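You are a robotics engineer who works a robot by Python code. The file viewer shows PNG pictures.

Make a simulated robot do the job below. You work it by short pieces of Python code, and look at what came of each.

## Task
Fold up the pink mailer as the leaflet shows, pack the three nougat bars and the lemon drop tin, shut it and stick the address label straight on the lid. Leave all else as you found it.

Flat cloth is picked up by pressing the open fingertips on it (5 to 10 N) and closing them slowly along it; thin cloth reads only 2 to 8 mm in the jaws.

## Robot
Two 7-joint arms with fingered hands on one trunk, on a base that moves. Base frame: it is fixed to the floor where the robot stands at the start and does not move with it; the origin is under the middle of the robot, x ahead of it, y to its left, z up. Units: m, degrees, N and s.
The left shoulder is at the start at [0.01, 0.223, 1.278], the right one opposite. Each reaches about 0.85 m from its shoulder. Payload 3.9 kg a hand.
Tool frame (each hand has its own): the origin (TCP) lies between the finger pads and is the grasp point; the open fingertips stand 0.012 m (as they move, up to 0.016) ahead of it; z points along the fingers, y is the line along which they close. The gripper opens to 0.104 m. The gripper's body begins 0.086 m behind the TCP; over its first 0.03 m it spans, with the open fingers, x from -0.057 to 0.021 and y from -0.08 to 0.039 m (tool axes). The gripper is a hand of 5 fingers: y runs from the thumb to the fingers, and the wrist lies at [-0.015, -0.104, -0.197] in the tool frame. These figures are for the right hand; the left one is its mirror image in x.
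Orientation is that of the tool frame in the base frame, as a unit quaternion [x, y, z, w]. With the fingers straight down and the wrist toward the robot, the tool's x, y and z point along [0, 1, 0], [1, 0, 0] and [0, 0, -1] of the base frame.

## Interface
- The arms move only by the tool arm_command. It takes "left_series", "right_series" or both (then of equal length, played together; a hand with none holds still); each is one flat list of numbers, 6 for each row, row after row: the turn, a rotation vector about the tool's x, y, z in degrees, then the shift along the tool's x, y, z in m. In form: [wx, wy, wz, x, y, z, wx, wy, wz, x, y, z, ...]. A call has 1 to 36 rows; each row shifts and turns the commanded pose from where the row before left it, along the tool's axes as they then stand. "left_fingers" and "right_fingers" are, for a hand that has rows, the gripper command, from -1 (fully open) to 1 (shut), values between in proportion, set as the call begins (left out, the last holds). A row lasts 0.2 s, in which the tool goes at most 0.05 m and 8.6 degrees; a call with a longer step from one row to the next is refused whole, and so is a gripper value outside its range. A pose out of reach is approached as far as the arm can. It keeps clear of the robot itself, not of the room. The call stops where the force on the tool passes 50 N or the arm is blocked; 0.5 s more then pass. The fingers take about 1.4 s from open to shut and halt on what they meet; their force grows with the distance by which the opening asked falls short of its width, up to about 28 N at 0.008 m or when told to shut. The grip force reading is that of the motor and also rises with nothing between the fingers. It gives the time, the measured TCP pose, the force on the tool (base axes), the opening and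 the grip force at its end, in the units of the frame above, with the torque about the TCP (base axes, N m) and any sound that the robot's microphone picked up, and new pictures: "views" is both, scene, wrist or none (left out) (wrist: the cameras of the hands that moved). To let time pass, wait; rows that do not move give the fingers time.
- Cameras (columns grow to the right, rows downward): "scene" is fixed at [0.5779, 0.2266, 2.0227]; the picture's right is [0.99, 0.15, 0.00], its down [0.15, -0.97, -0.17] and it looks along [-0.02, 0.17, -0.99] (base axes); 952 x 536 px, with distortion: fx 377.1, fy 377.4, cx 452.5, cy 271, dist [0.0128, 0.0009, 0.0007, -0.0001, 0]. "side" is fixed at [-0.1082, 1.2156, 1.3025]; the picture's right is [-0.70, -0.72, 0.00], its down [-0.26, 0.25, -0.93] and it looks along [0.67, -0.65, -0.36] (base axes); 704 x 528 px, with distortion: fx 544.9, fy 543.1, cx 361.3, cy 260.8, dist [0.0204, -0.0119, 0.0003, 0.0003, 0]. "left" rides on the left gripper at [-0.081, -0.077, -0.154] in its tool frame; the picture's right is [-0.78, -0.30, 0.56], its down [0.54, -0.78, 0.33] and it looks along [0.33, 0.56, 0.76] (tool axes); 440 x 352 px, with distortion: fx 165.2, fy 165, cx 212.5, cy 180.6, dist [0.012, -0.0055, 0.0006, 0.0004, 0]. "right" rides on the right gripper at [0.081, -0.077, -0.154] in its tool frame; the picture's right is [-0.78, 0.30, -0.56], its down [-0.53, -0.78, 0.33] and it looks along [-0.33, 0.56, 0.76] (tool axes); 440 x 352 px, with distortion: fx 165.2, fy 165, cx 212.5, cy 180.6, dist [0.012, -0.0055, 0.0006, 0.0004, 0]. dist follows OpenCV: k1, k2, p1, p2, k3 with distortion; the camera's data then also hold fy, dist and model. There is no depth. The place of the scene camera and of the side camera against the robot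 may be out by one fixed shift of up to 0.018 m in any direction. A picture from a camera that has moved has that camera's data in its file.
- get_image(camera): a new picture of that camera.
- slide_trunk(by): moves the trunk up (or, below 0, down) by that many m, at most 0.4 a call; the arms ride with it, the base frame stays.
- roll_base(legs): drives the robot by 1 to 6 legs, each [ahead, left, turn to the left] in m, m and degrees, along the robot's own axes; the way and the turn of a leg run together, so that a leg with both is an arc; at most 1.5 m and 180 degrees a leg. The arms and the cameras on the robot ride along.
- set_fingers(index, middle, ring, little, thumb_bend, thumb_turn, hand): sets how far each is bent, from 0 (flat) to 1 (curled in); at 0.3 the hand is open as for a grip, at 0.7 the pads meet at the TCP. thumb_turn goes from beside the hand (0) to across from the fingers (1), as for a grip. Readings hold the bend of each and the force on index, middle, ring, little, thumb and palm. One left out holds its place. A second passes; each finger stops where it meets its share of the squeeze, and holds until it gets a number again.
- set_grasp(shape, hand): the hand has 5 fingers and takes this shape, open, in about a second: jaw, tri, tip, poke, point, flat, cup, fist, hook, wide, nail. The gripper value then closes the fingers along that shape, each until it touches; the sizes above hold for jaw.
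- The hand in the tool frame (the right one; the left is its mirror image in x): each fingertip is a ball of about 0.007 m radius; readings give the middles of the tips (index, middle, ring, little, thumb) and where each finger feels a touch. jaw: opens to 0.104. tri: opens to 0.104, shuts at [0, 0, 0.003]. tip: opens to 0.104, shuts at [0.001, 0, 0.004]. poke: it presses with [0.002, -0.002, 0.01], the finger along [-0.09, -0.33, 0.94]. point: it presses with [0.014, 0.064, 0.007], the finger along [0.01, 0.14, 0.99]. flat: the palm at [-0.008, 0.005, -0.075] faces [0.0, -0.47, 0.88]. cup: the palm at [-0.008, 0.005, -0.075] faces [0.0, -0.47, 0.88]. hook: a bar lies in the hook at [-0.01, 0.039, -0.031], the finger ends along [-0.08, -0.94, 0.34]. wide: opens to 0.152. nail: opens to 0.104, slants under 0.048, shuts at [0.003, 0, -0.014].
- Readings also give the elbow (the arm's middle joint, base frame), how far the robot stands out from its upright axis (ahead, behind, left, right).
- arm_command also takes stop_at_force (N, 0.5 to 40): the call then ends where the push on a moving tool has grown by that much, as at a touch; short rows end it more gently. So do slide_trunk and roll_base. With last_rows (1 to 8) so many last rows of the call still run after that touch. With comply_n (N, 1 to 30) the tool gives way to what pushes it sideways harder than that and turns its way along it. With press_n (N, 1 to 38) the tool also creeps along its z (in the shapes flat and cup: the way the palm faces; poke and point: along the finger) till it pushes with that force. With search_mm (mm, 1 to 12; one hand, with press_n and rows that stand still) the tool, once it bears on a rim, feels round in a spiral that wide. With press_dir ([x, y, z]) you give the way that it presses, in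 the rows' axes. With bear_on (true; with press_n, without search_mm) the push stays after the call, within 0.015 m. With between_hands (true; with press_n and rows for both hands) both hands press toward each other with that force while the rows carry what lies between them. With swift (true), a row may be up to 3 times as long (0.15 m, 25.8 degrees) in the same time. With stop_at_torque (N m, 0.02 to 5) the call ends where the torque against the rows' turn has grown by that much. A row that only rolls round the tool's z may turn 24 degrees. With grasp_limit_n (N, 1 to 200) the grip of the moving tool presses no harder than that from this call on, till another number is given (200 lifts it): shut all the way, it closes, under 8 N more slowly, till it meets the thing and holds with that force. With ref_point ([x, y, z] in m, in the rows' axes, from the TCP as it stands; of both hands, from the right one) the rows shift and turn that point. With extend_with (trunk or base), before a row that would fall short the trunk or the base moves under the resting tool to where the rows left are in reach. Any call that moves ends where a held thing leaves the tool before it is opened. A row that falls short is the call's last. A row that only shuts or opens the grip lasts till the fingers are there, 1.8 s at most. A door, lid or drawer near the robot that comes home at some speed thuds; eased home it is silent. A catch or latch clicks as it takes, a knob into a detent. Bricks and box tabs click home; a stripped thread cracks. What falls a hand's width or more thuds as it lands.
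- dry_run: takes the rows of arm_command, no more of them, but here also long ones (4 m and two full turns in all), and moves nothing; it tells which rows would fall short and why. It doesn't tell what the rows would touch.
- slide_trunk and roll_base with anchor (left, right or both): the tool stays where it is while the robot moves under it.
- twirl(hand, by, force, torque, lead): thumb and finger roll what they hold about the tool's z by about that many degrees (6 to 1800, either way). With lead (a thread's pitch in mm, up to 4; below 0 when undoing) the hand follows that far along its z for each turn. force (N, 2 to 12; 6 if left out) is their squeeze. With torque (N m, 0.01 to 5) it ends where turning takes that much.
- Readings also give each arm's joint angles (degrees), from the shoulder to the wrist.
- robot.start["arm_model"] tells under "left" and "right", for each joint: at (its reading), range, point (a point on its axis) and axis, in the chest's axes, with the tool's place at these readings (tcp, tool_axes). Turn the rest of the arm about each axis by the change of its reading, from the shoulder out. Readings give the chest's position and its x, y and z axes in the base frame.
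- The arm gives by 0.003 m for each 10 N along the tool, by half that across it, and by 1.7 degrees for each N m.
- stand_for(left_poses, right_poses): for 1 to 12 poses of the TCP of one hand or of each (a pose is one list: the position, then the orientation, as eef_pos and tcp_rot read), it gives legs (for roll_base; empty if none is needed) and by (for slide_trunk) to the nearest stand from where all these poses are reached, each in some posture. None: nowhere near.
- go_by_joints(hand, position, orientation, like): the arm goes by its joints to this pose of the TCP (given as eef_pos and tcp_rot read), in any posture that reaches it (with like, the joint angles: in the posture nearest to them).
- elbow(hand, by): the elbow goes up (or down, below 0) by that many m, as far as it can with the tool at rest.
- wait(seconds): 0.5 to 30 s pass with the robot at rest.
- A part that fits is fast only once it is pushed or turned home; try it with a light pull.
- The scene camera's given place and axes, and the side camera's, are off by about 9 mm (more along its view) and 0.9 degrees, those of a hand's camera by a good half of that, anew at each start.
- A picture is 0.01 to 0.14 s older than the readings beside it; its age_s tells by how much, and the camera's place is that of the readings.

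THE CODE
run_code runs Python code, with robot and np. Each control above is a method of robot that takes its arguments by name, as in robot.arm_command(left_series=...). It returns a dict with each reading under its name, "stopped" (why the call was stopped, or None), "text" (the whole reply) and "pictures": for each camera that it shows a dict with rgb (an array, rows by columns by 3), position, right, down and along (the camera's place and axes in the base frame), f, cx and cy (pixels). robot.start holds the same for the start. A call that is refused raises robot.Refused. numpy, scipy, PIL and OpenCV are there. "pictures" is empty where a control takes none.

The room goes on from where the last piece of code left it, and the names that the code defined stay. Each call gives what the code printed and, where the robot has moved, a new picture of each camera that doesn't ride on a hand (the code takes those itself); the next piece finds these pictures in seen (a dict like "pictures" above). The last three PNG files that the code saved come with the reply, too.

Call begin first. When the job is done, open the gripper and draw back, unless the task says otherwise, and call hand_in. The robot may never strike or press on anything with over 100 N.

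Request:
begin()

```text
The code runs in /workdir/runs/start0.
time: 0.0
left_eef_pos: [0.1881, 0.5555, 1.0357]
left_tcp_rot: [0.708, 0.707, -0.001, 0.001]
left_ft_force: [1.0, 0.4, 0.2]
left_moment: [0.01, 0.01, 0.02]
left_finger_gap: 0.1035
left_gripper_force: 0.0
left_shape: jaw
left_bend: [0.3, 0.3, 0.3, 0.3, 0.3, 0.97]
left_finger forces: [0.0, 0.1, 0.1, 0.0, 0.0, 0.0]
left_fingertips: [[-0.0058, 0.0584, 0.0033], [0.0106, 0.0588, 0.0041], [0.0282, 0.0604, 0.0], [0.0421, 0.0575, -0.0184], [0.0002, -0.059, 0.0022]]
left_joint angles: [-38.3, 37.4, 73.1, 118.7, 76.0, -88.8, -22.0]
left_elbow: [-0.1391, 0.4364, 1.079]
right_eef_pos: [0.4045, -0.1596, 1.0377]
right_tcp_rot: [0.707, 0.707, 0.0, 0.002]
right_ft_force: [-0.3, -0.1, -0.5]
right_moment: [0.02, 0.01, 0.0]
right_finger_gap: 0.1039
right_gripper_force: 0.0
right_shape: jaw
right_bend: [0.3, 0.3, 0.3, 0.3, 0.3, 0.97]
right_finger forces: [0.0, 0.1, 0.0, 0.0, 0.0, 0.1]
right_fingertips: [[0.0058, 0.0579, 0.0035], [-0.011, 0.059, 0.0045], [-0.0277, 0.0594, 0.0001], [-0.0433, 0.057, -0.0183], [0.0006, -0.059, 0.0023]]
right_joint angles: [20.5, -1.8, -9.3, 131.2, -4.7, -115.1, 6.4]
right_elbow: [0.1422, -0.2102, 0.9772]
trunk travel left (down, up): [-0.391, 0.0]
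robot x, y, heading: [-0.0017, -0.0019, 0.2]
stands out: [0.48, 0.301, 0.619, 0.277]
chest position: [-0.0305, 0.0029, 1.2784]
chest axes: [[1.0, 0.0, 0.0008], [0.0, 1.0, -0.0018], [-0.0008, 0.0018, 1.0]]
at 0 s; pictures: scene, side
```

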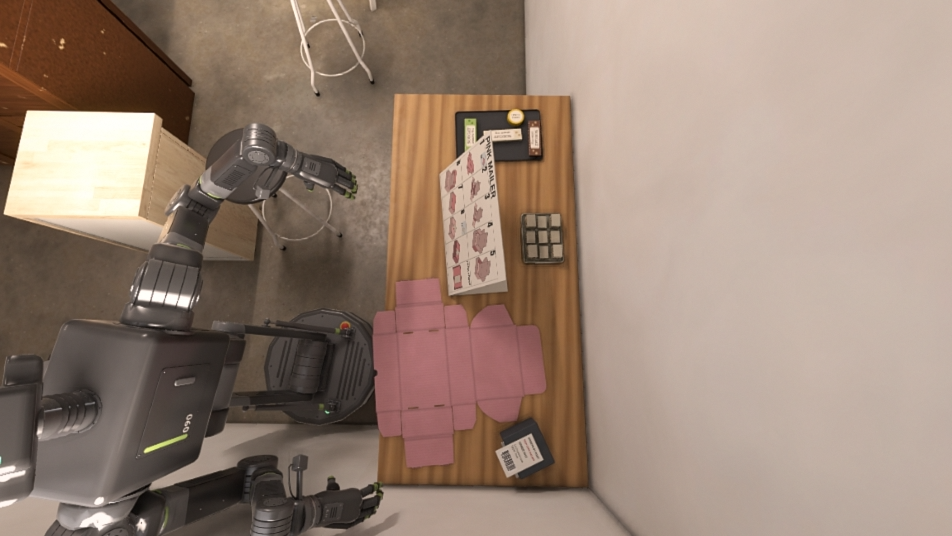

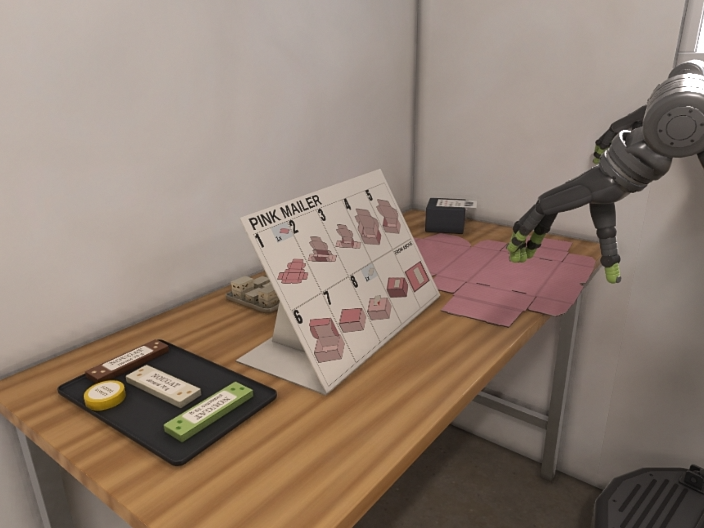

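```python
from PIL import Image
import cv2, json
print(robot.start.keys())
print(robot.start['arm_model'])
P=robot.start['pictures']
for k,v in P.items():
    print(k,{a:b for a,b in v.items() if a!='rgb'})
def crop(p,box,s,name):
    im=Image.fromarray(np.asarray(p['rgb']).astype(np.uint8)).crop(box)
    im=im.resize((int(im.width*s),int(im.height*s)),Image.BICUBIC); im.save(name)
crop(P['side'],(230,160,450,400),5,'a.png')
crop(P['scene'],(360,260,600,500),5,'b.png')
crop(P['scene'],(420,90,600,310),5,'c.png')
```

```text
dict_keys(['stopped', 'text', 'time', 'left_eef_pos', 'left_tcp_rot', 'left_ft_force', 'left_moment', 'left_finger_gap', 'left_gripper_force', 'left_shape', 'left_bend', 'left_finger forces', 'left_fingertips', 'left_joint angles', 'left_elbow', 'right_eef_pos', 'right_tcp_rot', 'right_ft_force', 'right_moment', 'right_finger_gap', 'right_gripper_force', 'right_shape', 'right_bend', 'right_finger forces', 'right_fingertips', 'right_joint angles', 'right_elbow', 'trunk travel left (down, up)', 'robot x, y, heading', 'stands out', 'chest position', 'chest axes', 'pictures', 'arm_model'])
{'left': {'at': [-38.32, 37.44, 73.06, 118.67, 76.02, -88.76, -22.03], 'range': [[-66.0, 170.0], [-23.0, 147.0], [-147.0, 147.0], [2.0, 144.0], [-164.0, 164.0], [-115.0, 115.0], [-172.0, 172.0]], 'point': [[0.0412, 0.1513, 0.0009], [0.0412, 0.2208, 0.001], [-0.0073, 0.2806, -0.0601], [-0.1085, 0.4355, -0.197], [-0.0386, 0.4896, -0.153], [0.1164, 0.5665, -0.0418], [0.1495, 0.5666, -0.0857]], 'axis': [[0.0, -1.0, -0.0018], [0.784, 0.0011, -0.6207], [0.4929, -0.6091, 0.6214], [0.64, -0.23, -0.7331], [-0.7536, -0.3737, -0.5407], [0.2998, -0.9275, 0.2233], [-0.6011, -0.0019, 0.7992]], 'slides': [False, False, False, False, False, False, False], 'tcp': [0.2207, 0.5519, -0.2392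], 'tool_axes': [[0.0001, 1.0, 0.0024], [1.0, -0.0001, -0.0009], [-0.0009, 0.0024, -1.0]]}, 'right': {'at': [20.54, -1.8, -9.27, 131.25, -4.73, -115.14, 6.41], 'range': [[-66.0, 170.0], [-23.0, 147.0], [-147.0, 147.0], [2.0, 144.0], [-164.0, 164.0], [-115.0, 115.0], [-172.0, 172.0]], 'point': [[0.0412, -0.1558, 0.0003], [0.0412, -0.2253, 0.0002], [0.0756, -0.2221, -0.0918], [0.1742, -0.2113, -0.2995], [0.2365, -0.1991, -0.2237], [0.3317, -0.1788, -0.0426], [0.3648, -0.1787, -0.0865]], 'axis': [[0.0, -1.0, -0.0018], [-0.9367, 0.0006, -0.3501], [0.3499, 0.033, -0.9362], [0.1617, -0.9865, 0.0257], [0.4631, 0.0988, 0.8808], [0.0892, -0.9939, 0.0646], [0.6016, 0.0021, -0.7988]], 'slides': [False, False, False, False, False, False, False], 'tcp': [0.4361, -0.1633, -0.2398], 'tool_axes': [[0.0, 1.0, 0.0026], [1.0, 0.0, -0.0003], [-0.0003, 0.0026, -1.0]]}}
scene {'position': array([0.5779, 0.2266, 2.0227]), 'right': array([0.9889, 0.1484, 0.    ]), 'down': array([ 0.1463, -0.9749, -0.168 ]), 'along': array([-0.0249,  0.1662, -0.9858]), 'f': 377.1, 'cx': 452.5, 'cy': 271.0, 'fy': 377.4, 'dist': array([ 0.0128,  0.0009,  0.0007, -0.0001,  0.    ]), 'model': 'radial', 'age_s': 0.066}
right {'position': array([ 0.3273, -0.0797,  1.1915]), 'right': array([ 0.2956, -0.7762,  0.5569]), 'down': array([-0.7763, -0.535 , -0.3335]), 'along': array([ 0.5568, -0.3338, -0.7606]), 'f': 165.2, 'cx': 212.5, 'cy': 180.6, 'fy': 165.0, 'dist': array([ 0.012 , -0.0055,  0.0006,  0.0004,  0.    ]), 'model': 'radial', 'age_s': 0.036}
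left {'position': array([0.1109, 0.4755, 1.1897]), 'right': array([-0.2956, -0.7764, -0.5566]), 'down': array([-0.7768,  0.5345, -0.333 ]), 'along': array([ 0.5561,  0.3339, -0.7611]), 'f': 165.2, 'cx': 212.5, 'cy': 180.6, 'fy': 165.0, 'dist': array([ 0.012 , -0.0055,  0.0006,  0.0004,  0.    ]), 'model': 'radial', 'age_s': 0.03}
side {'position': array([-0.1082,  1.2156,  1.3025]), 'right': array([-0.6951, -0.7189,  0.    ]), 'down': array([-0.2582,  0.2497, -0.9333]), 'along': array([ 0.6709, -0.6487, -0.3592]), 'f': 544.9, 'cx': 361.3, 'cy': 260.8, 'fy': 543.1, 'dist': array([ 0.0204, -0.0119,  0.0003,  0.0003,  0.    ]), 'model': 'radial', 'age_s': 0.052}
at 0 s; pictures: a.png, b.png, c.png
```

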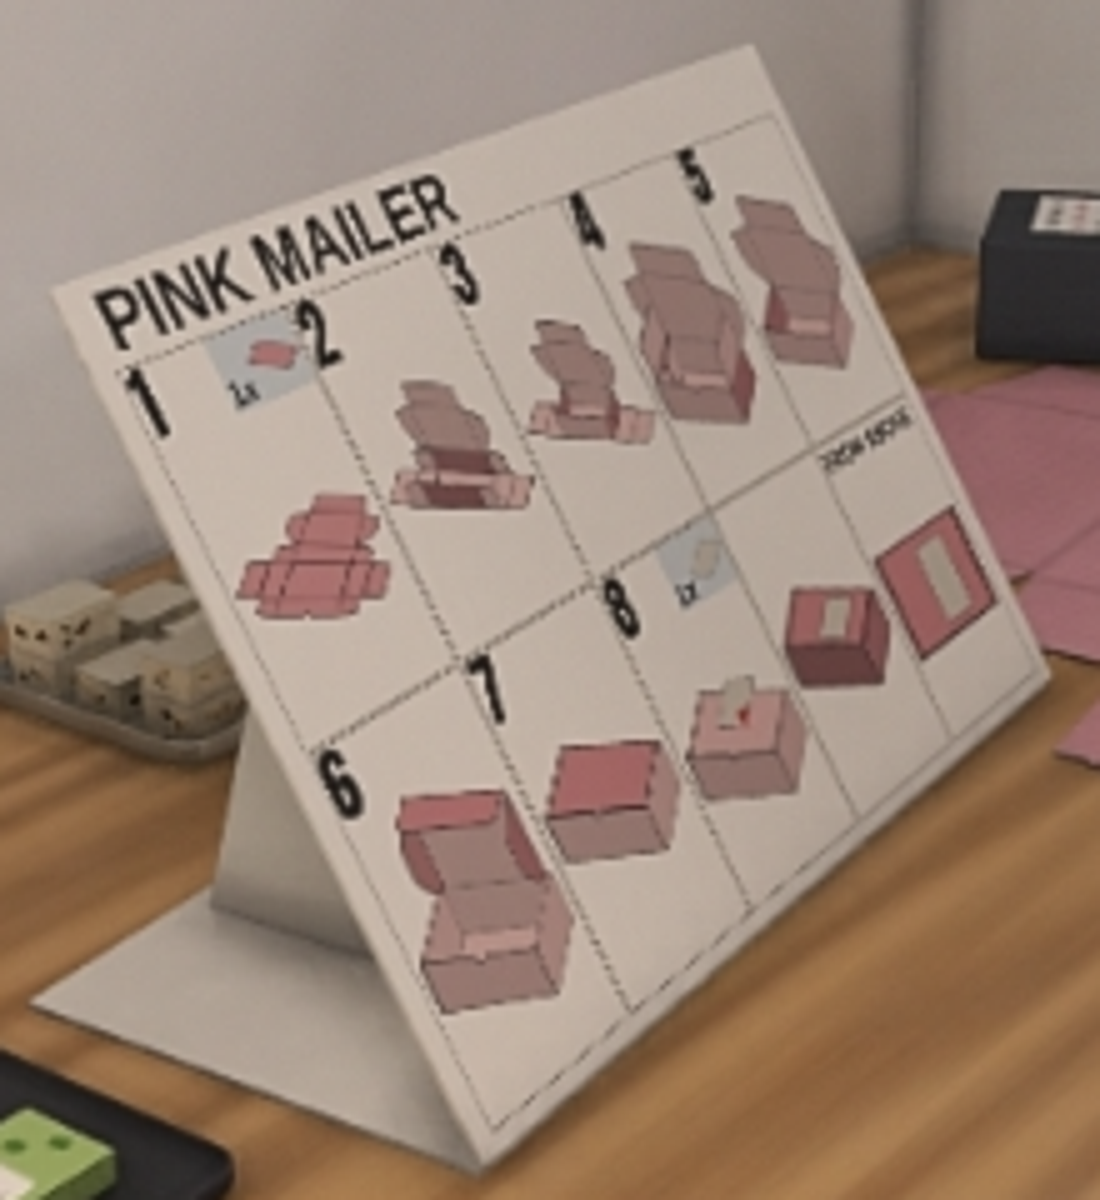

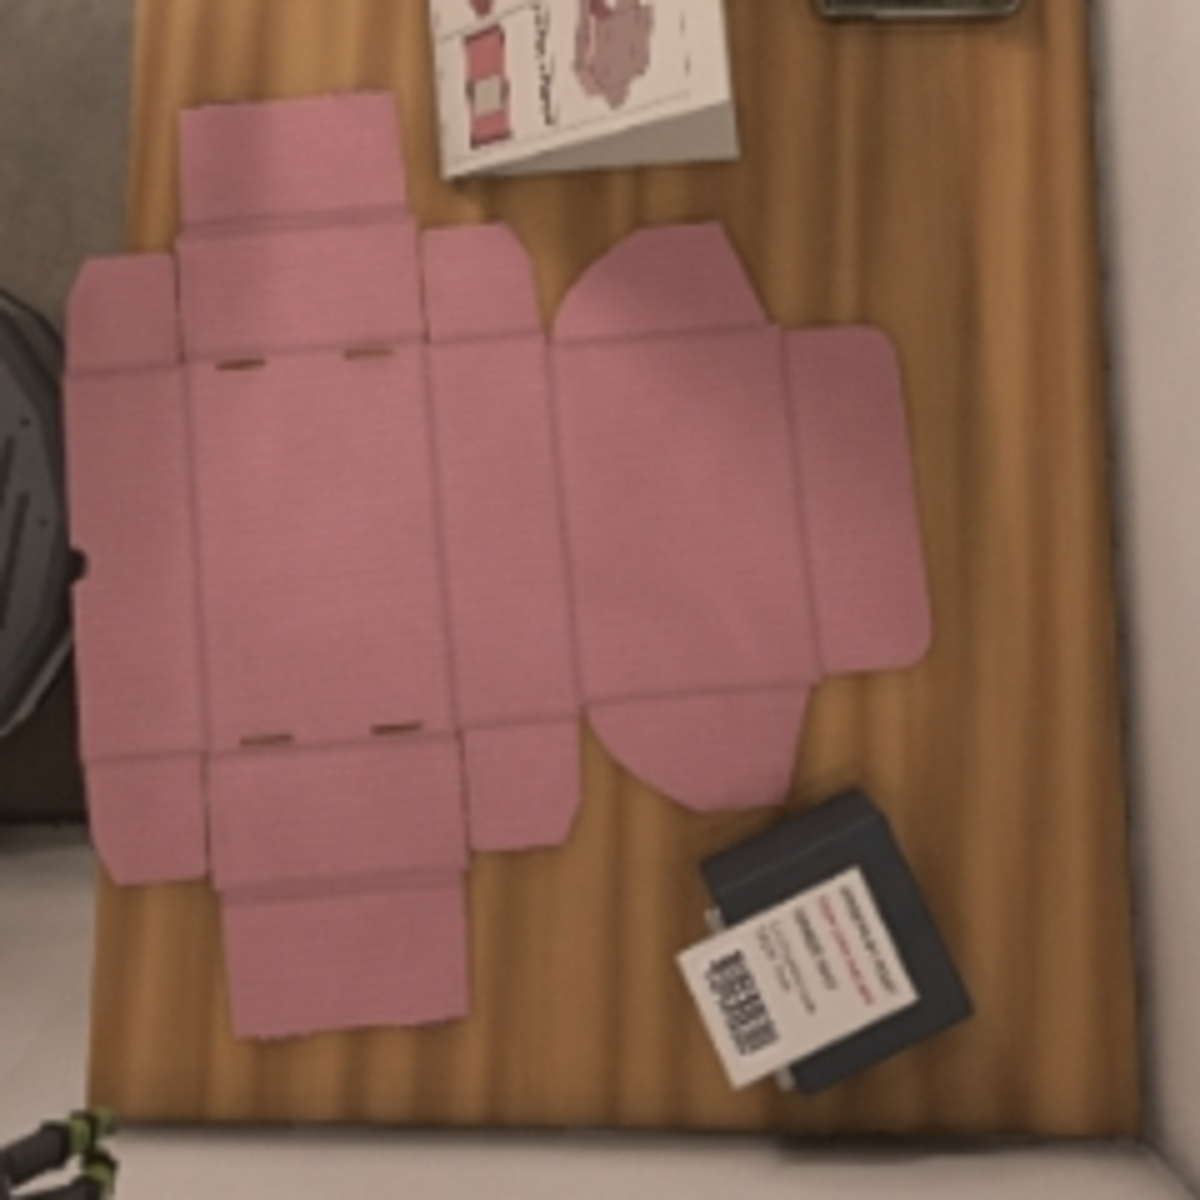

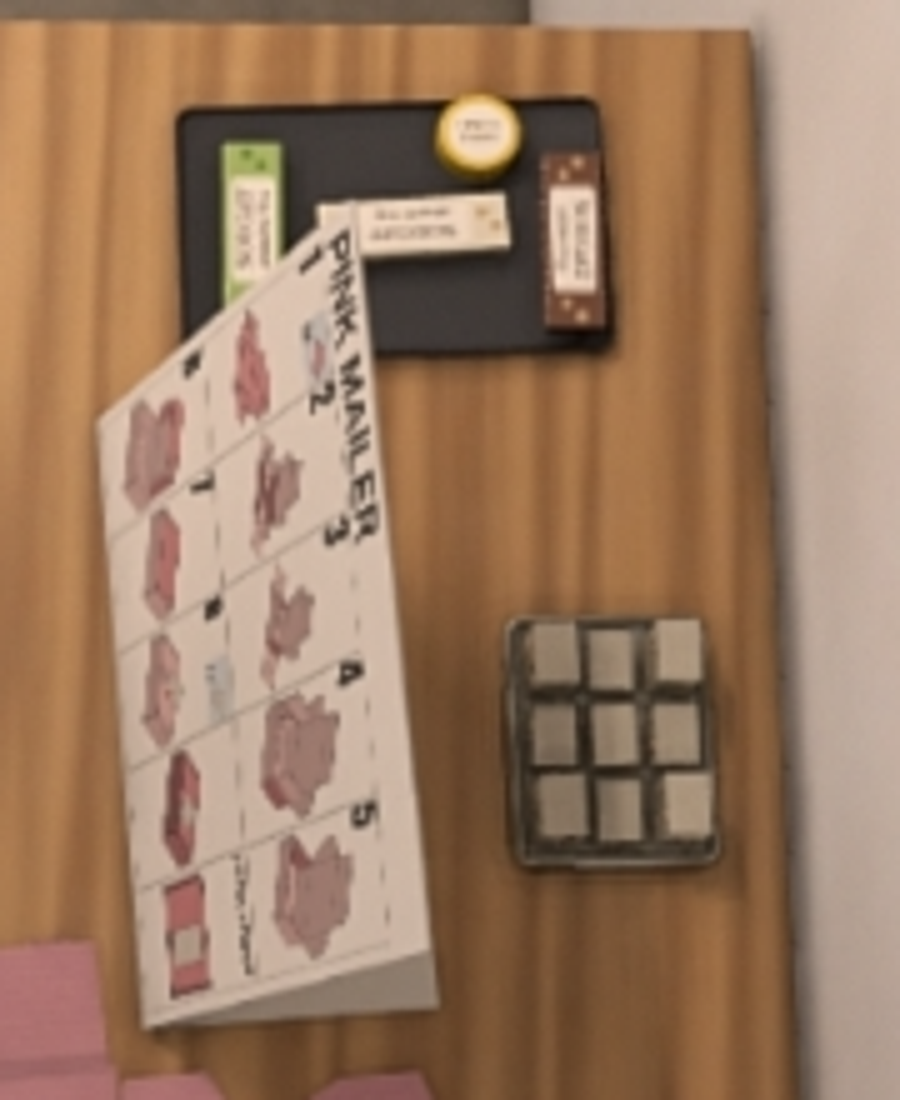

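```python
from scipy.spatial.transform import Rotation as Rot
np.set_printoptions(precision=4,suppress=True,linewidth=160)
def Kof(p): return np.array([[p['f'],0,p['cx']],[0,p.get('fy',p['f']),p['cy']],[0,0,1.]])
def Rof(p): return np.array([p['right'],p['down'],p['along']]).T
def ray(p,uv):
    n=cv2.undistortPoints(np.array([[uv]],float),Kof(p),np.array(p['dist'],float))[0,0]
    d=Rof(p)@np.array([n[0],n[1],1.]); return np.array(p['position'],float),d/np.linalg.norm(d)
def onz(p,uv,z):
    o,d=ray(p,uv); return o+d*(z-o[2])/d[2]
def proj(p,X):
    X=np.atleast_2d(np.array(X,float)); c=(X-np.array(p['position']))@Rof(p)
    uv,_=cv2.projectPoints(c,np.zeros(3),np.zeros(3),Kof(p),np.array(p['dist'],float)); return uv[:,0]
def tri(obs):
    A=np.zeros((3,3));b=np.zeros(3);rs=[]
    for p,uv in obs:
        o,d=ray(p,uv);M=np.eye(3)-np.outer(d,d);A+=M;b+=M@o;rs.append((o,M))
    X=np.linalg.solve(A,b); return X,[round(float(np.linalg.norm(M@(X-o))),4) for o,M in rs]
S0=P['scene'];D0=P['side']
def sb(u,v): return (360+u/5-0.5,260+v/5-0.5)
print(tri([(S0,sb(182,110)),(D0,(508,326))]))
print(tri([(S0,sb(393,92)),(D0,(443,310))]))
print(tri([(S0,(447,295)),(D0,(440,295))]))
print(tri([(S0,(439.5,174)),(D0,(326,393))]))
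print(tri([(S0,(491,130)),(D0,(240,218))]))
print(tri([(S0,(505.5,280)),(D0,(380,169))]))
Image.fromarray(P['left']['rgb']).resize((1320,1056),Image.BICUBIC).save('a.png')
Image.fromarray(P['right']['rgb']).resize((1320,1056),Image.BICUBIC).save('b.png')
crop(P['side'],(400,180,630,340),5,'c.png')
```

```text
(array([0.3682, 0.3682, 0.8098]), [0.0029, 0.0029])
(array([0.501 , 0.3996, 0.8079]), [0.004, 0.004])
(array([0.5418, 0.3509, 0.8121]), [0.0005, 0.0005])
(array([0.4507, 0.7563, 0.8038]), [0.0033, 0.0033])
(array([0.5994, 0.7915, 1.0642]), [0.0012, 0.0012])
(array([0.692 , 0.3852, 1.0686]), [0.001, 0.001])
at 0 s; pictures: a.png, b.png, c.png
```

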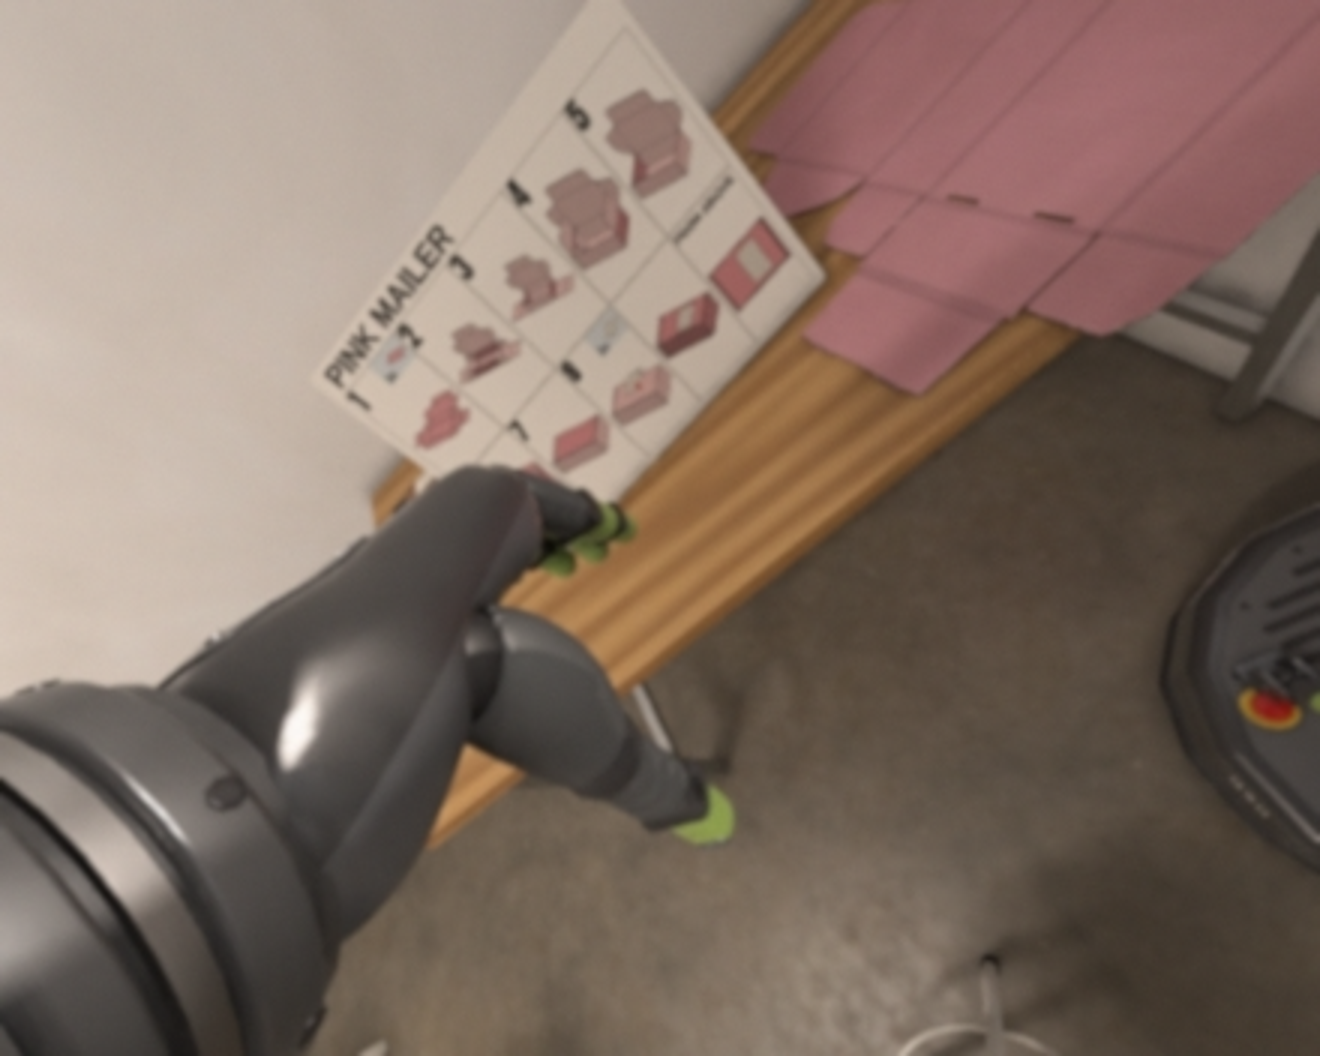

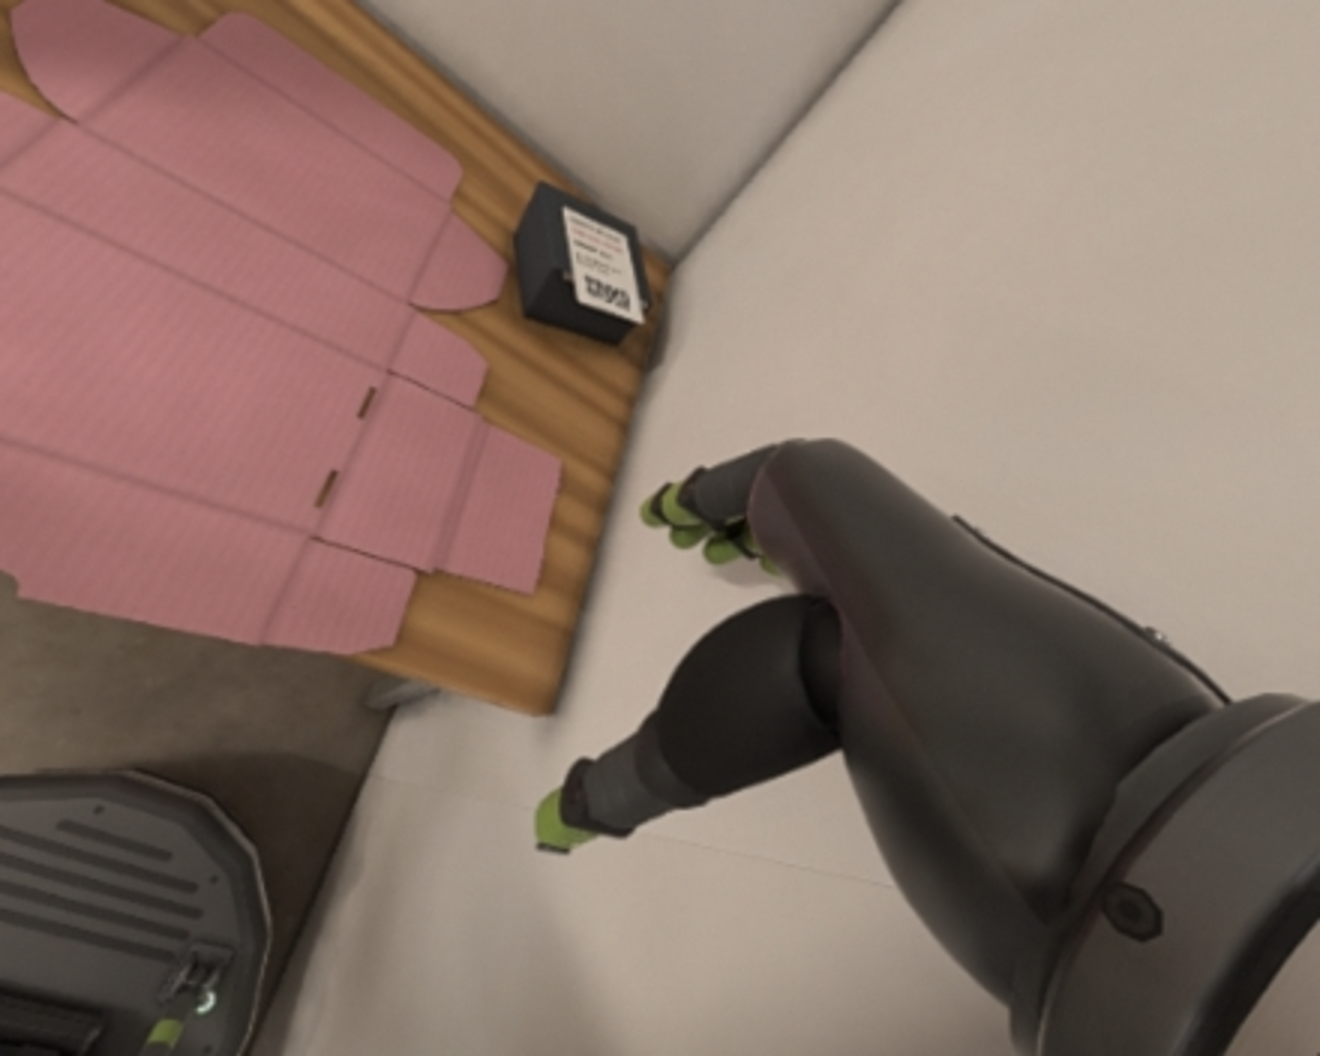

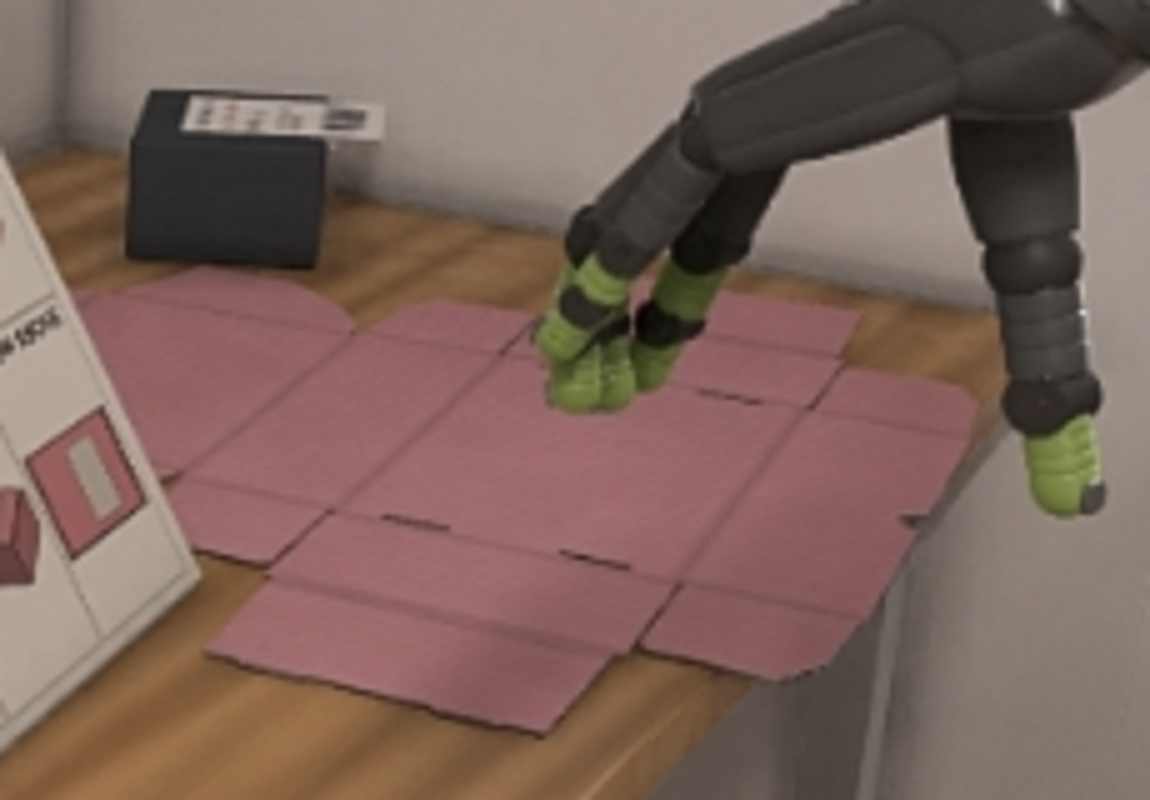

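```python
z=0.805
pts={'baseFL':(186,362),'baseBL':(428,341),'baseBR':(459,729),'baseFR':(210,752),'frontL':(65,378),'frontR':(84,766),'lidhL':(549,338),'lidhR':(583,708),'lidfL':(782,325),'lidfR':(818,680),'tuckL':(897,335),'tuckR':(931,650),
'sLtopF':(177,238),'sLtopB':(415,214),'sLendF':(182,110),'sLendB':(393,92),'sRtopF':(217,889),'sRtopB':(468,868),'sRendF':(234,1037),'sRendB':(467,1015),'earFL':(170,254),'earFR':(205,877),'earBL':(424,230),'earBR':(470,851),'wingL':(720,222),'wingR':(782,802),
'tabFR':(86,1122),'tabBR':(1140,1138),'tabF':(135,0),'leaf':(445,180),'leafB':(738,157)}
for k,v in pts.items(): print(k,onz(S0,sb(*v),z))
print(onz(S0,(394,94),z),onz(S0,(570,96),z))
R0=P['right'];L0=P['left']
def r3(u,v): return (u/3-1/3,v/3-1/3)
print('baseFR',tri([(S0,sb(210,752)),(R0,r3(317,538))]), onz(R0,r3(317,538),z))
print('baseBR',tri([(S0,sb(459,729)),(R0,r3(389,371))]), onz(R0,r3(389,371),z))
print('tabFR',onz(R0,r3(553,714),z),onz(R0,r3(672,265),z))
print('baseFL',tri([(S0,sb(186,362)),(L0,r3(1098,235))]), onz(L0,r3(1098,235),z))
print('baseBL',tri([(S0,sb(428,341)),(L0,r3(922,198))]), onz(L0,r3(922,198),z))
print('floor wall', onz(S0,(232,423),0),onz(S0,(378,425),0), onz(R0,r3(375,775),0),onz(R0,r3(290,1040),0))
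```

```text
baseFL [0.4006 0.2111 0.805 ]
baseBL [0.551 0.247 0.805]
baseBR [0.6058 0.0165 0.805 ]
baseFR [ 0.4563 -0.0194  0.805 ]
frontL [0.3262 0.1899 0.805 ]
frontR [ 0.3812 -0.0388  0.805 ]
lidhL [0.6271 0.2603 0.805 ]
lidhR [0.6796 0.0401 0.805 ]
lidfL [0.7732 0.2906 0.805 ]
lidfR [0.8212 0.0782 0.805 ]
tuckL [0.8465 0.2953 0.805 ]
tuckR [0.8883 0.1064 0.805 ]
sLtopF [0.3811 0.2878 0.805 ]
sLtopB [0.5304 0.3258 0.805 ]
sLendF [0.3699 0.3702 0.805 ]
sLendB [0.504  0.4023 0.805 ]
sRtopF [ 0.4741 -0.0966  0.805 ]
sRtopB [ 0.6232 -0.0623  0.805 ]
sRendF [ 0.4985 -0.177   0.805 ]
sRendB [ 0.6349 -0.1444  0.805 ]
earFL [0.3785 0.277  0.805 ]
earFR [ 0.4657 -0.091   0.805 ]
earBL [0.5377 0.3165 0.805 ]
earBR [ 0.6229 -0.0525  0.805 ]
wingL [0.7258 0.3499 0.805 ]
wingR [0.8076 0.004  0.805 ]
tabFR [ 0.4195 -0.2359  0.805 ]
tabBR [ 1.0396 -0.1509  0.805 ]
tabF [0.3266 0.4376 0.805 ]
leaf [0.5463 0.3504 0.805 ]
leafB [0.7321 0.3935 0.805 ]
[0.2472 1.0313 0.805 ] [0.8656 1.1157 0.805 ]
baseFR (array([ 0.4564, -0.0196,  0.8048]), [0.0002, 0.0002]) [ 0.4564 -0.0197  0.805 ]
baseBR (array([0.6052, 0.0185, 0.8127]), [0.0008, 0.0008]) [0.6103 0.0211 0.805 ]
tabFR [ 0.422  -0.2327  0.805 ] [ 1.056 -0.142  0.805]
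baseFL (array([0.3977, 0.21  , 0.79  ]), [0.0011, 0.0011]) [0.3864 0.2191 0.805 ]
baseBL (array([0.5509, 0.2478, 0.7873]), [0.0006, 0.0006]) [0.5318 0.2584 0.805 ]
floor wall [-0.4604 -0.3678  0.    ] [ 0.2706 -0.2712  0.    ] [ 0.3648 -0.2494  0.    ] [-0.0135 -0.3405  0.    ]
at 0 s; pictures: none, as the robot has not moved
```

```python
import time
ST={'last':robot.start}
CMD={}
def meas(h,r=None):
    r=r or ST['last']; return np.array(r[h+'_eef_pos'],float),Rot.from_quat(r[h+'_tcp_rot']).as_matrix()
def sync(h=None):
    for hh in ([h] if h else ['left','right']): CMD[hh]=meas(hh)
sync()
def upd(r):
    if 'left_eef_pos' in r: ST['last']=r
    return r
def rows_between(p0,R0,p1,R1,n):
    rv=Rot.from_matrix(R0.T@R1).as_rotvec(); out=[]; p,R=p0,R0
    for i in range(1,n+1):
        pn=p0+(p1-p0)*i/n; Rn=R0@Rot.from_rotvec(rv*i/n).as_matrix()
        out.append(np.r_[np.degrees(Rot.from_matrix(R.T@Rn).as_rotvec()),R.T@(pn-p)]); p,R=pn,Rn
    return out
def nrows(p0,R0,p1,R1,step,ang):
    return max(1,int(np.ceil(max(np.linalg.norm(p1-p0)/step,np.degrees(np.linalg.norm(Rot.from_matrix(R0.T@R1).as_rotvec()))/ang)-1e-9)))
def dry(h,wps):
    p,R=CMD[h];rows=[]
    for p1,R1 in wps:
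        p1=np.array(p1,float);rows+=rows_between(p,R,p1,R1,1);p,R=p1,R1
    return robot.dry_run(**{h+'_series':[float(x) for x in np.ravel(rows)]})
RD=np.array([[0,1,0],[1,0,0],[0,0,-1.]]).T
def Rz(a): return Rot.from_euler('z',a,degrees=True).as_matrix()
def Rax(ax,a): ax=np.array(ax,float); return Rot.from_rotvec(ax/np.linalg.norm(ax)*np.radians(a)).as_matrix()
# left camera looking at leaflet
camL=np.array([[-0.78,-0.30,0.56],[0.54,-0.78,0.33],[0.33,0.56,0.76]]).T
Rt=Rz(-10)@Rax([0,1,0],-25)@RD
print(Rt@camL[:,2])
r=dry('left',[((0.40,0.62,1.0),Rt)]); print(r['text']); print(r.keys())
```

```text
[ 0.8734  0.1811 -0.4521]
every row is in reach
left fingertips at the last pose, as now bent (base frame): [[0.454, 0.604, 1.023], [0.458, 0.621, 1.022], [0.46, 0.638, 1.026], [0.452, 0.654, 1.042], [0.35, 0.629, 0.974]]
dict_keys(['stopped', 'text', 'every row is in reach', 'left fingertips at the last pose, as now bent (base frame)', 'pictures'])
at 0 s; pictures: scene, side
```

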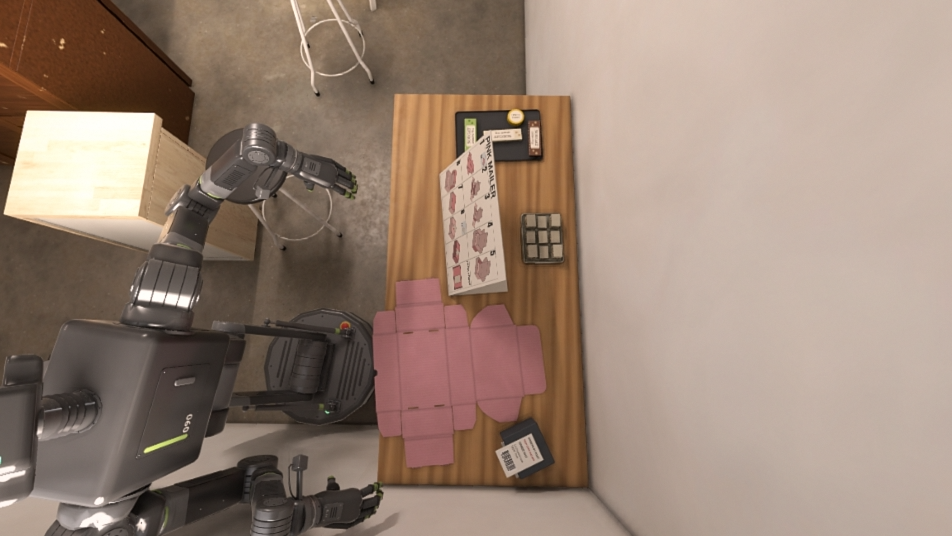

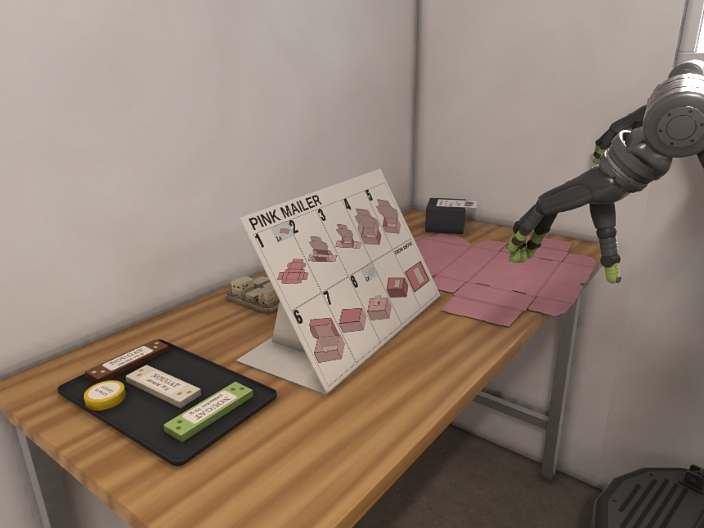

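```python
def brief(r,hs=('left','right')):
    s=[]
    for h in hs:
        s.append(f"{h[0].upper()} p={np.array(r[h+'_eef_pos'])} F={np.array(r[h+'_ft_force'])} gap={r[h+'_finger_gap']} ff={r[h+'_finger forces']} el={np.array(r[h+'_elbow'])} q={r[h+'_joint angles']}")
    ex=[l for l in r['text'].split('\n') if not any(l.startswith(k) for k in ('left_','right_','time','trunk','robot x','stands','chest'))]
    print(f"t={r['time']} stop={r['stopped']} {ex}\n  "+"\n  ".join(s))
def plan(h,wps,step,ang):
    p,R=CMD[h];rows=[]
    for w in wps:
        p1=np.array(w[0],float) if w[0] is not None else p; R1=w[1] if w[1] is not None else R
        n=w[2] if len(w)>2 else nrows(p,R,p1,R1,step,ang)
        rows+=rows_between(p,R,p1,R1,n);p,R=p1,R1
    return rows,(p,R)
def integ(pr,rows):
    p,R=pr
    for w in rows: p=p+R@w[3:]; R=R@Rot.from_rotvec(np.radians(w[:3])).as_matrix()
    return p,R
def send(rowsd,fing={},quiet=False,**kw):
    n=len(list(rowsd.values())[0])
    for i in range(0,n,36):
        a={h+'_series':[float(x) for x in np.ravel(rw[i:i+36])] for h,rw in rowsd.items()}
        for h,f in fing.items():
            if f is not None: a[h+'_fingers']=float(f)
        r=upd(robot.arm_command(**a,**kw))
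        for h,rw in rowsd.items():
            CMD[h]=integ(CMD[h],rw[i:i+36])
            pm,Rm=meas(h); e=np.linalg.norm(pm-CMD[h][0]); ea=np.degrees(np.linalg.norm(Rot.from_matrix(Rm.T@CMD[h][1]).as_rotvec()))
            if r['stopped'] or 'press_n' in kw or 'comply_n' in kw or e>0.006 or ea>2.5:
                if not(r['stopped'] or 'press_n' in kw): print('  !dev',h,round(e,4),round(ea,1))
                sync(h)
        if r['stopped']: break
    if not quiet or r['stopped']: brief(r,tuple(rowsd))
    return r
def mv(h,wps,f=None,step=0.03,ang=7,**kw):
    rows,_=plan(h,wps,step,ang); return send({h:rows},{h:f},**kw)
def mv2(wl,wr,fl=None,fr=None,step=0.03,ang=7,**kw):
    out={'left':[],'right':[]};cur=dict(CMD)
    for a,b in zip(wl,wr):
        t={};n=1
        for h,w in (('left',a),('right',b)):
            t[h]=(np.array(w[0],float) if w[0] is not None else cur[h][0], w[1] if w[1] is not None else cur[h][1]); n=max(n,nrows(*cur[h],*t[h],step,ang))
        for h in t: out[h]+=rows_between(*cur[h],*t[h],n);cur[h]=t[h]
    return send(out,{'left':fl,'right':fr},**kw)
def pic(c):
    r=robot.get_image(camera=c); return r['pictures'][c]
def save(p,name,s=2,box=None):
    crop(p,box or (0,0,p['rgb'].shape[1],p['rgb'].shape[0]),s,name)
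r=mv('left',[((0.44,0.62,0.95),Rt)])
print(r['text'])
pl=pic('left'); save(pl,'a.png',3)
```

```text
t=3.2 stop=None ["left joints allow a turn about the tool's z of: [60.0, -210.0]"]
  L p=[0.4421 0.6207 0.9511] F=[-0.3 -0.5  0.3] gap=0.1037 ff=[0.1, 0.0, 0.0, 0.0, 0.1, 0.0] el=[0.043  0.4608 1.0572] q=[4.3, 45.4, 33.4, 68.0, 84.1, -60.2, -59.7]
time: 3.2
left_eef_pos: [0.4421, 0.6207, 0.9511]
left_tcp_rot: [0.748, 0.627, 0.14, 0.164]
left_ft_force: [-0.3, -0.5, 0.3]
left_moment: [0.0, 0.05, -0.01]
left_finger_gap: 0.1037
left_gripper_force: 0.1
left_shape: jaw
left_bend: [0.3, 0.3, 0.3, 0.3, 0.3, 0.97]
left_finger forces: [0.1, 0.0, 0.0, 0.0, 0.1, 0.0]
left_fingertips: [[-0.0058, 0.0584, 0.0033], [0.0106, 0.0588, 0.0041], [0.0282, 0.0604, 0.0], [0.0421, 0.0575, -0.0184], [0.0002, -0.059, 0.0022]]
left_joint angles: [4.3, 45.4, 33.4, 68.0, 84.1, -60.2, -59.7]
left_elbow: [0.043, 0.4608, 1.0572]
right_eef_pos: [0.4073, -0.1589, 1.0375]
right_tcp_rot: [0.707, 0.707, 0.0, 0.002]
right_ft_force: [0.4, 0.0, 0.6]
right_moment: [0.0, 0.0, 0.01]
right_finger_gap: 0.1039
right_gripper_force: 0.0
right_shape: jaw
right_bend: [0.3, 0.3, 0.3, 0.3, 0.3, 0.97]
right_finger forces: [0.1, 0.0, 0.1, 0.0, 0.1, 0.0]
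right_fingertips: [[0.0058, 0.0579, 0.0035], [-0.011, 0.059, 0.0045], [-0.0277, 0.0594, 0.0001], [-0.0433, 0.057, -0.0183], [0.0006, -0.059, 0.0023]]
right_joint angles: [20.5, -1.8, -9.3, 131.2, -4.8, -115.0, 6.4]
right_elbow: [0.1422, -0.2102, 0.9772]
left joints allow a turn about the tool's z of: [60.0, -210.0]
trunk travel left (down, up): [-0.391, 0.0]
robot x, y, heading: [-0.0017, -0.0019, 0.2]
stands out: [0.51, 0.3, 0.722, 0.277]
chest position: [-0.03, 0.0028, 1.277]
chest axes: [[1.0, 0.0, -0.0003], [0.0, 1.0, -0.0021], [0.0003, 0.0021, 1.0]]
at 3 s; pictures: scene, side, a.png
```

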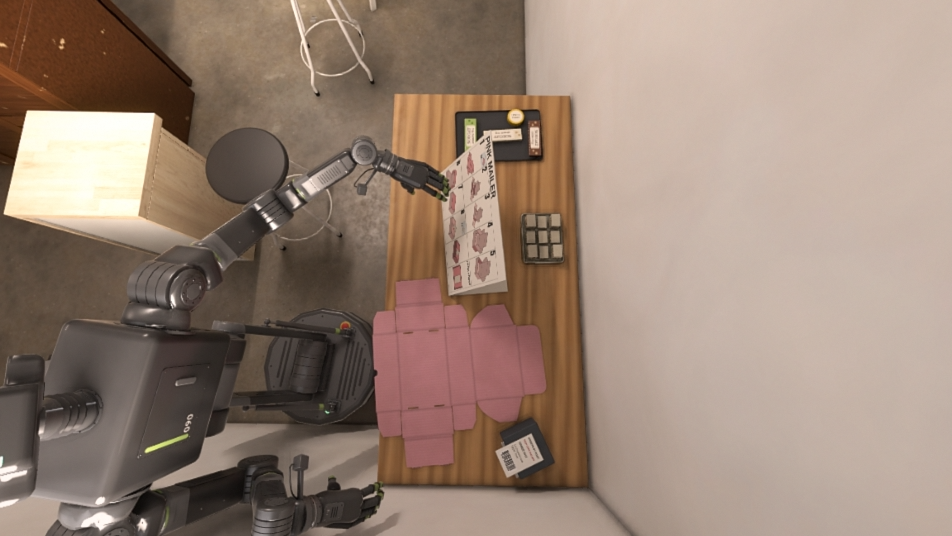

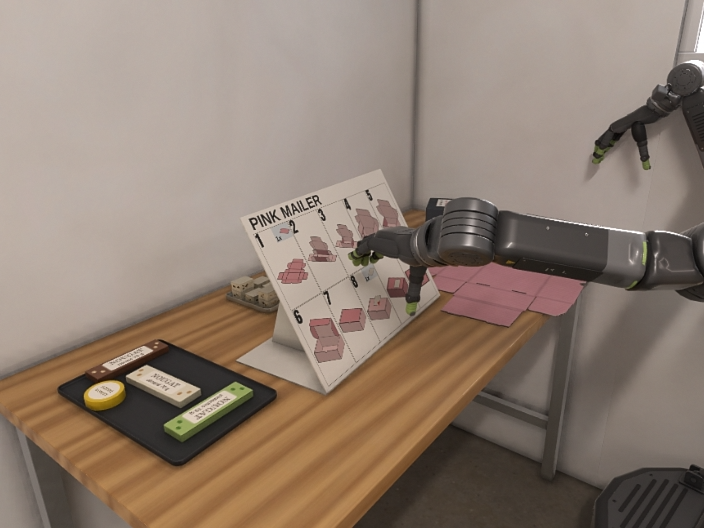

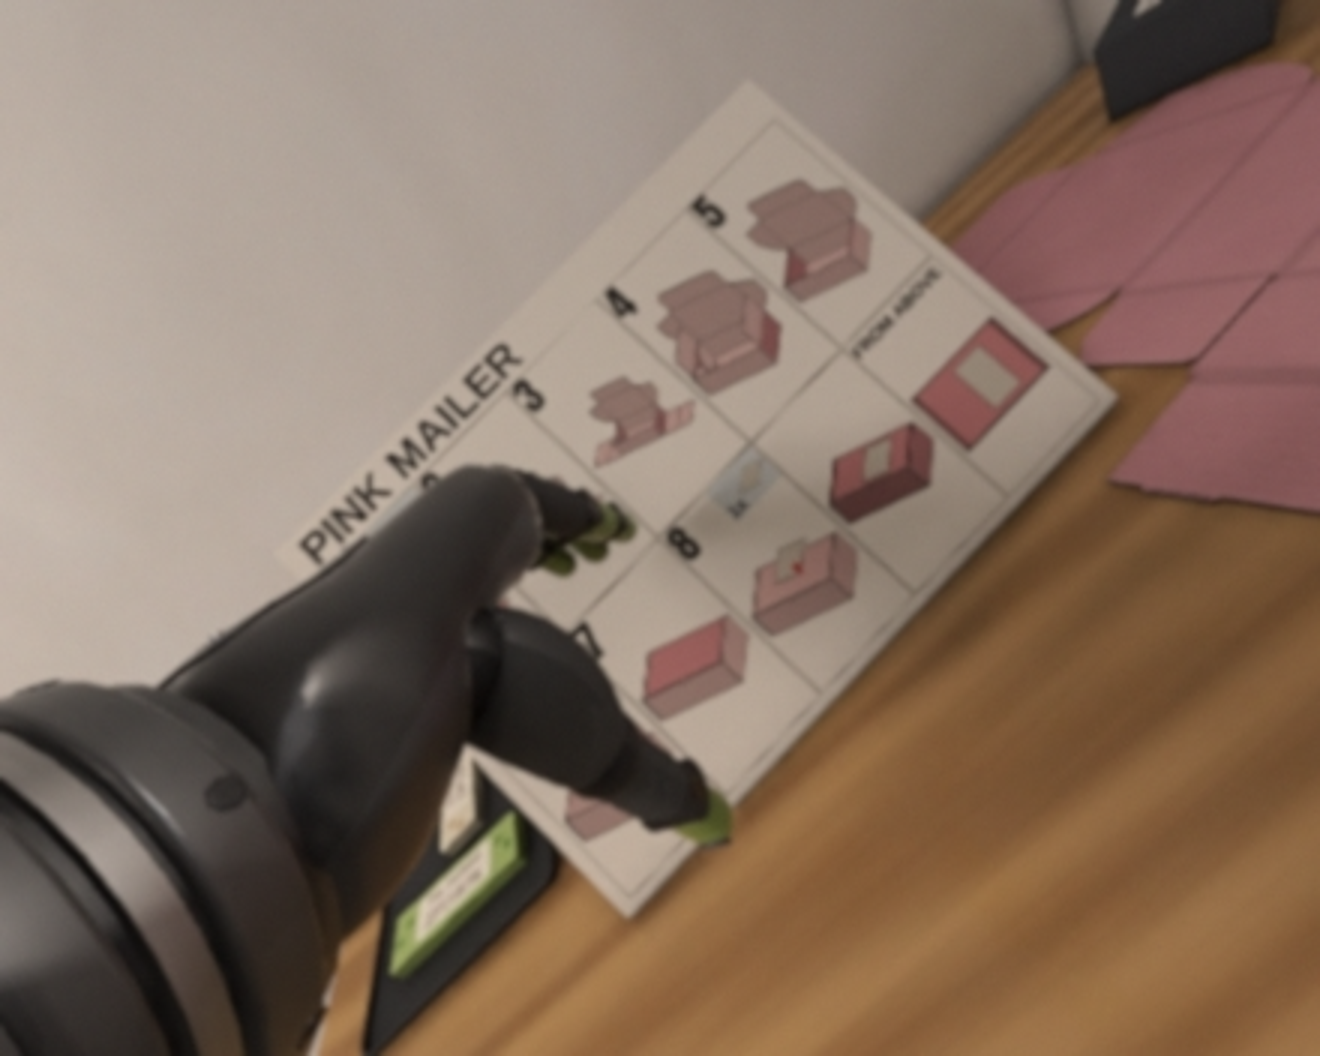

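```python
def rect(p,c,name,W=1500,H=1050):
    M=cv2.getPerspectiveTransform(np.float32(c),np.float32([[0,0],[W,0],[W,H],[0,H]]))
    im=cv2.warpPerspective(np.asarray(p['rgb']).astype(np.uint8),M,(W,H),flags=cv2.INTER_LANCZOS4)
    bl=cv2.GaussianBlur(im,(0,0),6); im=cv2.addWeighted(im,1.9,bl,-0.7,0)
    Image.fromarray(im).save(name)
def sa(u,v): return (230+u/5-0.4,160+v/5-0.4)
rect(D0,[sa(50,287),sa(753,44),sa(1052,683),sa(484,1170)],'a.png')
rect(pl,[r3(275,553),r3(748,80),r3(1118,398),r3(630,918)],'b.png')
```

```text
at 3 s; pictures: a.png, b.png
```

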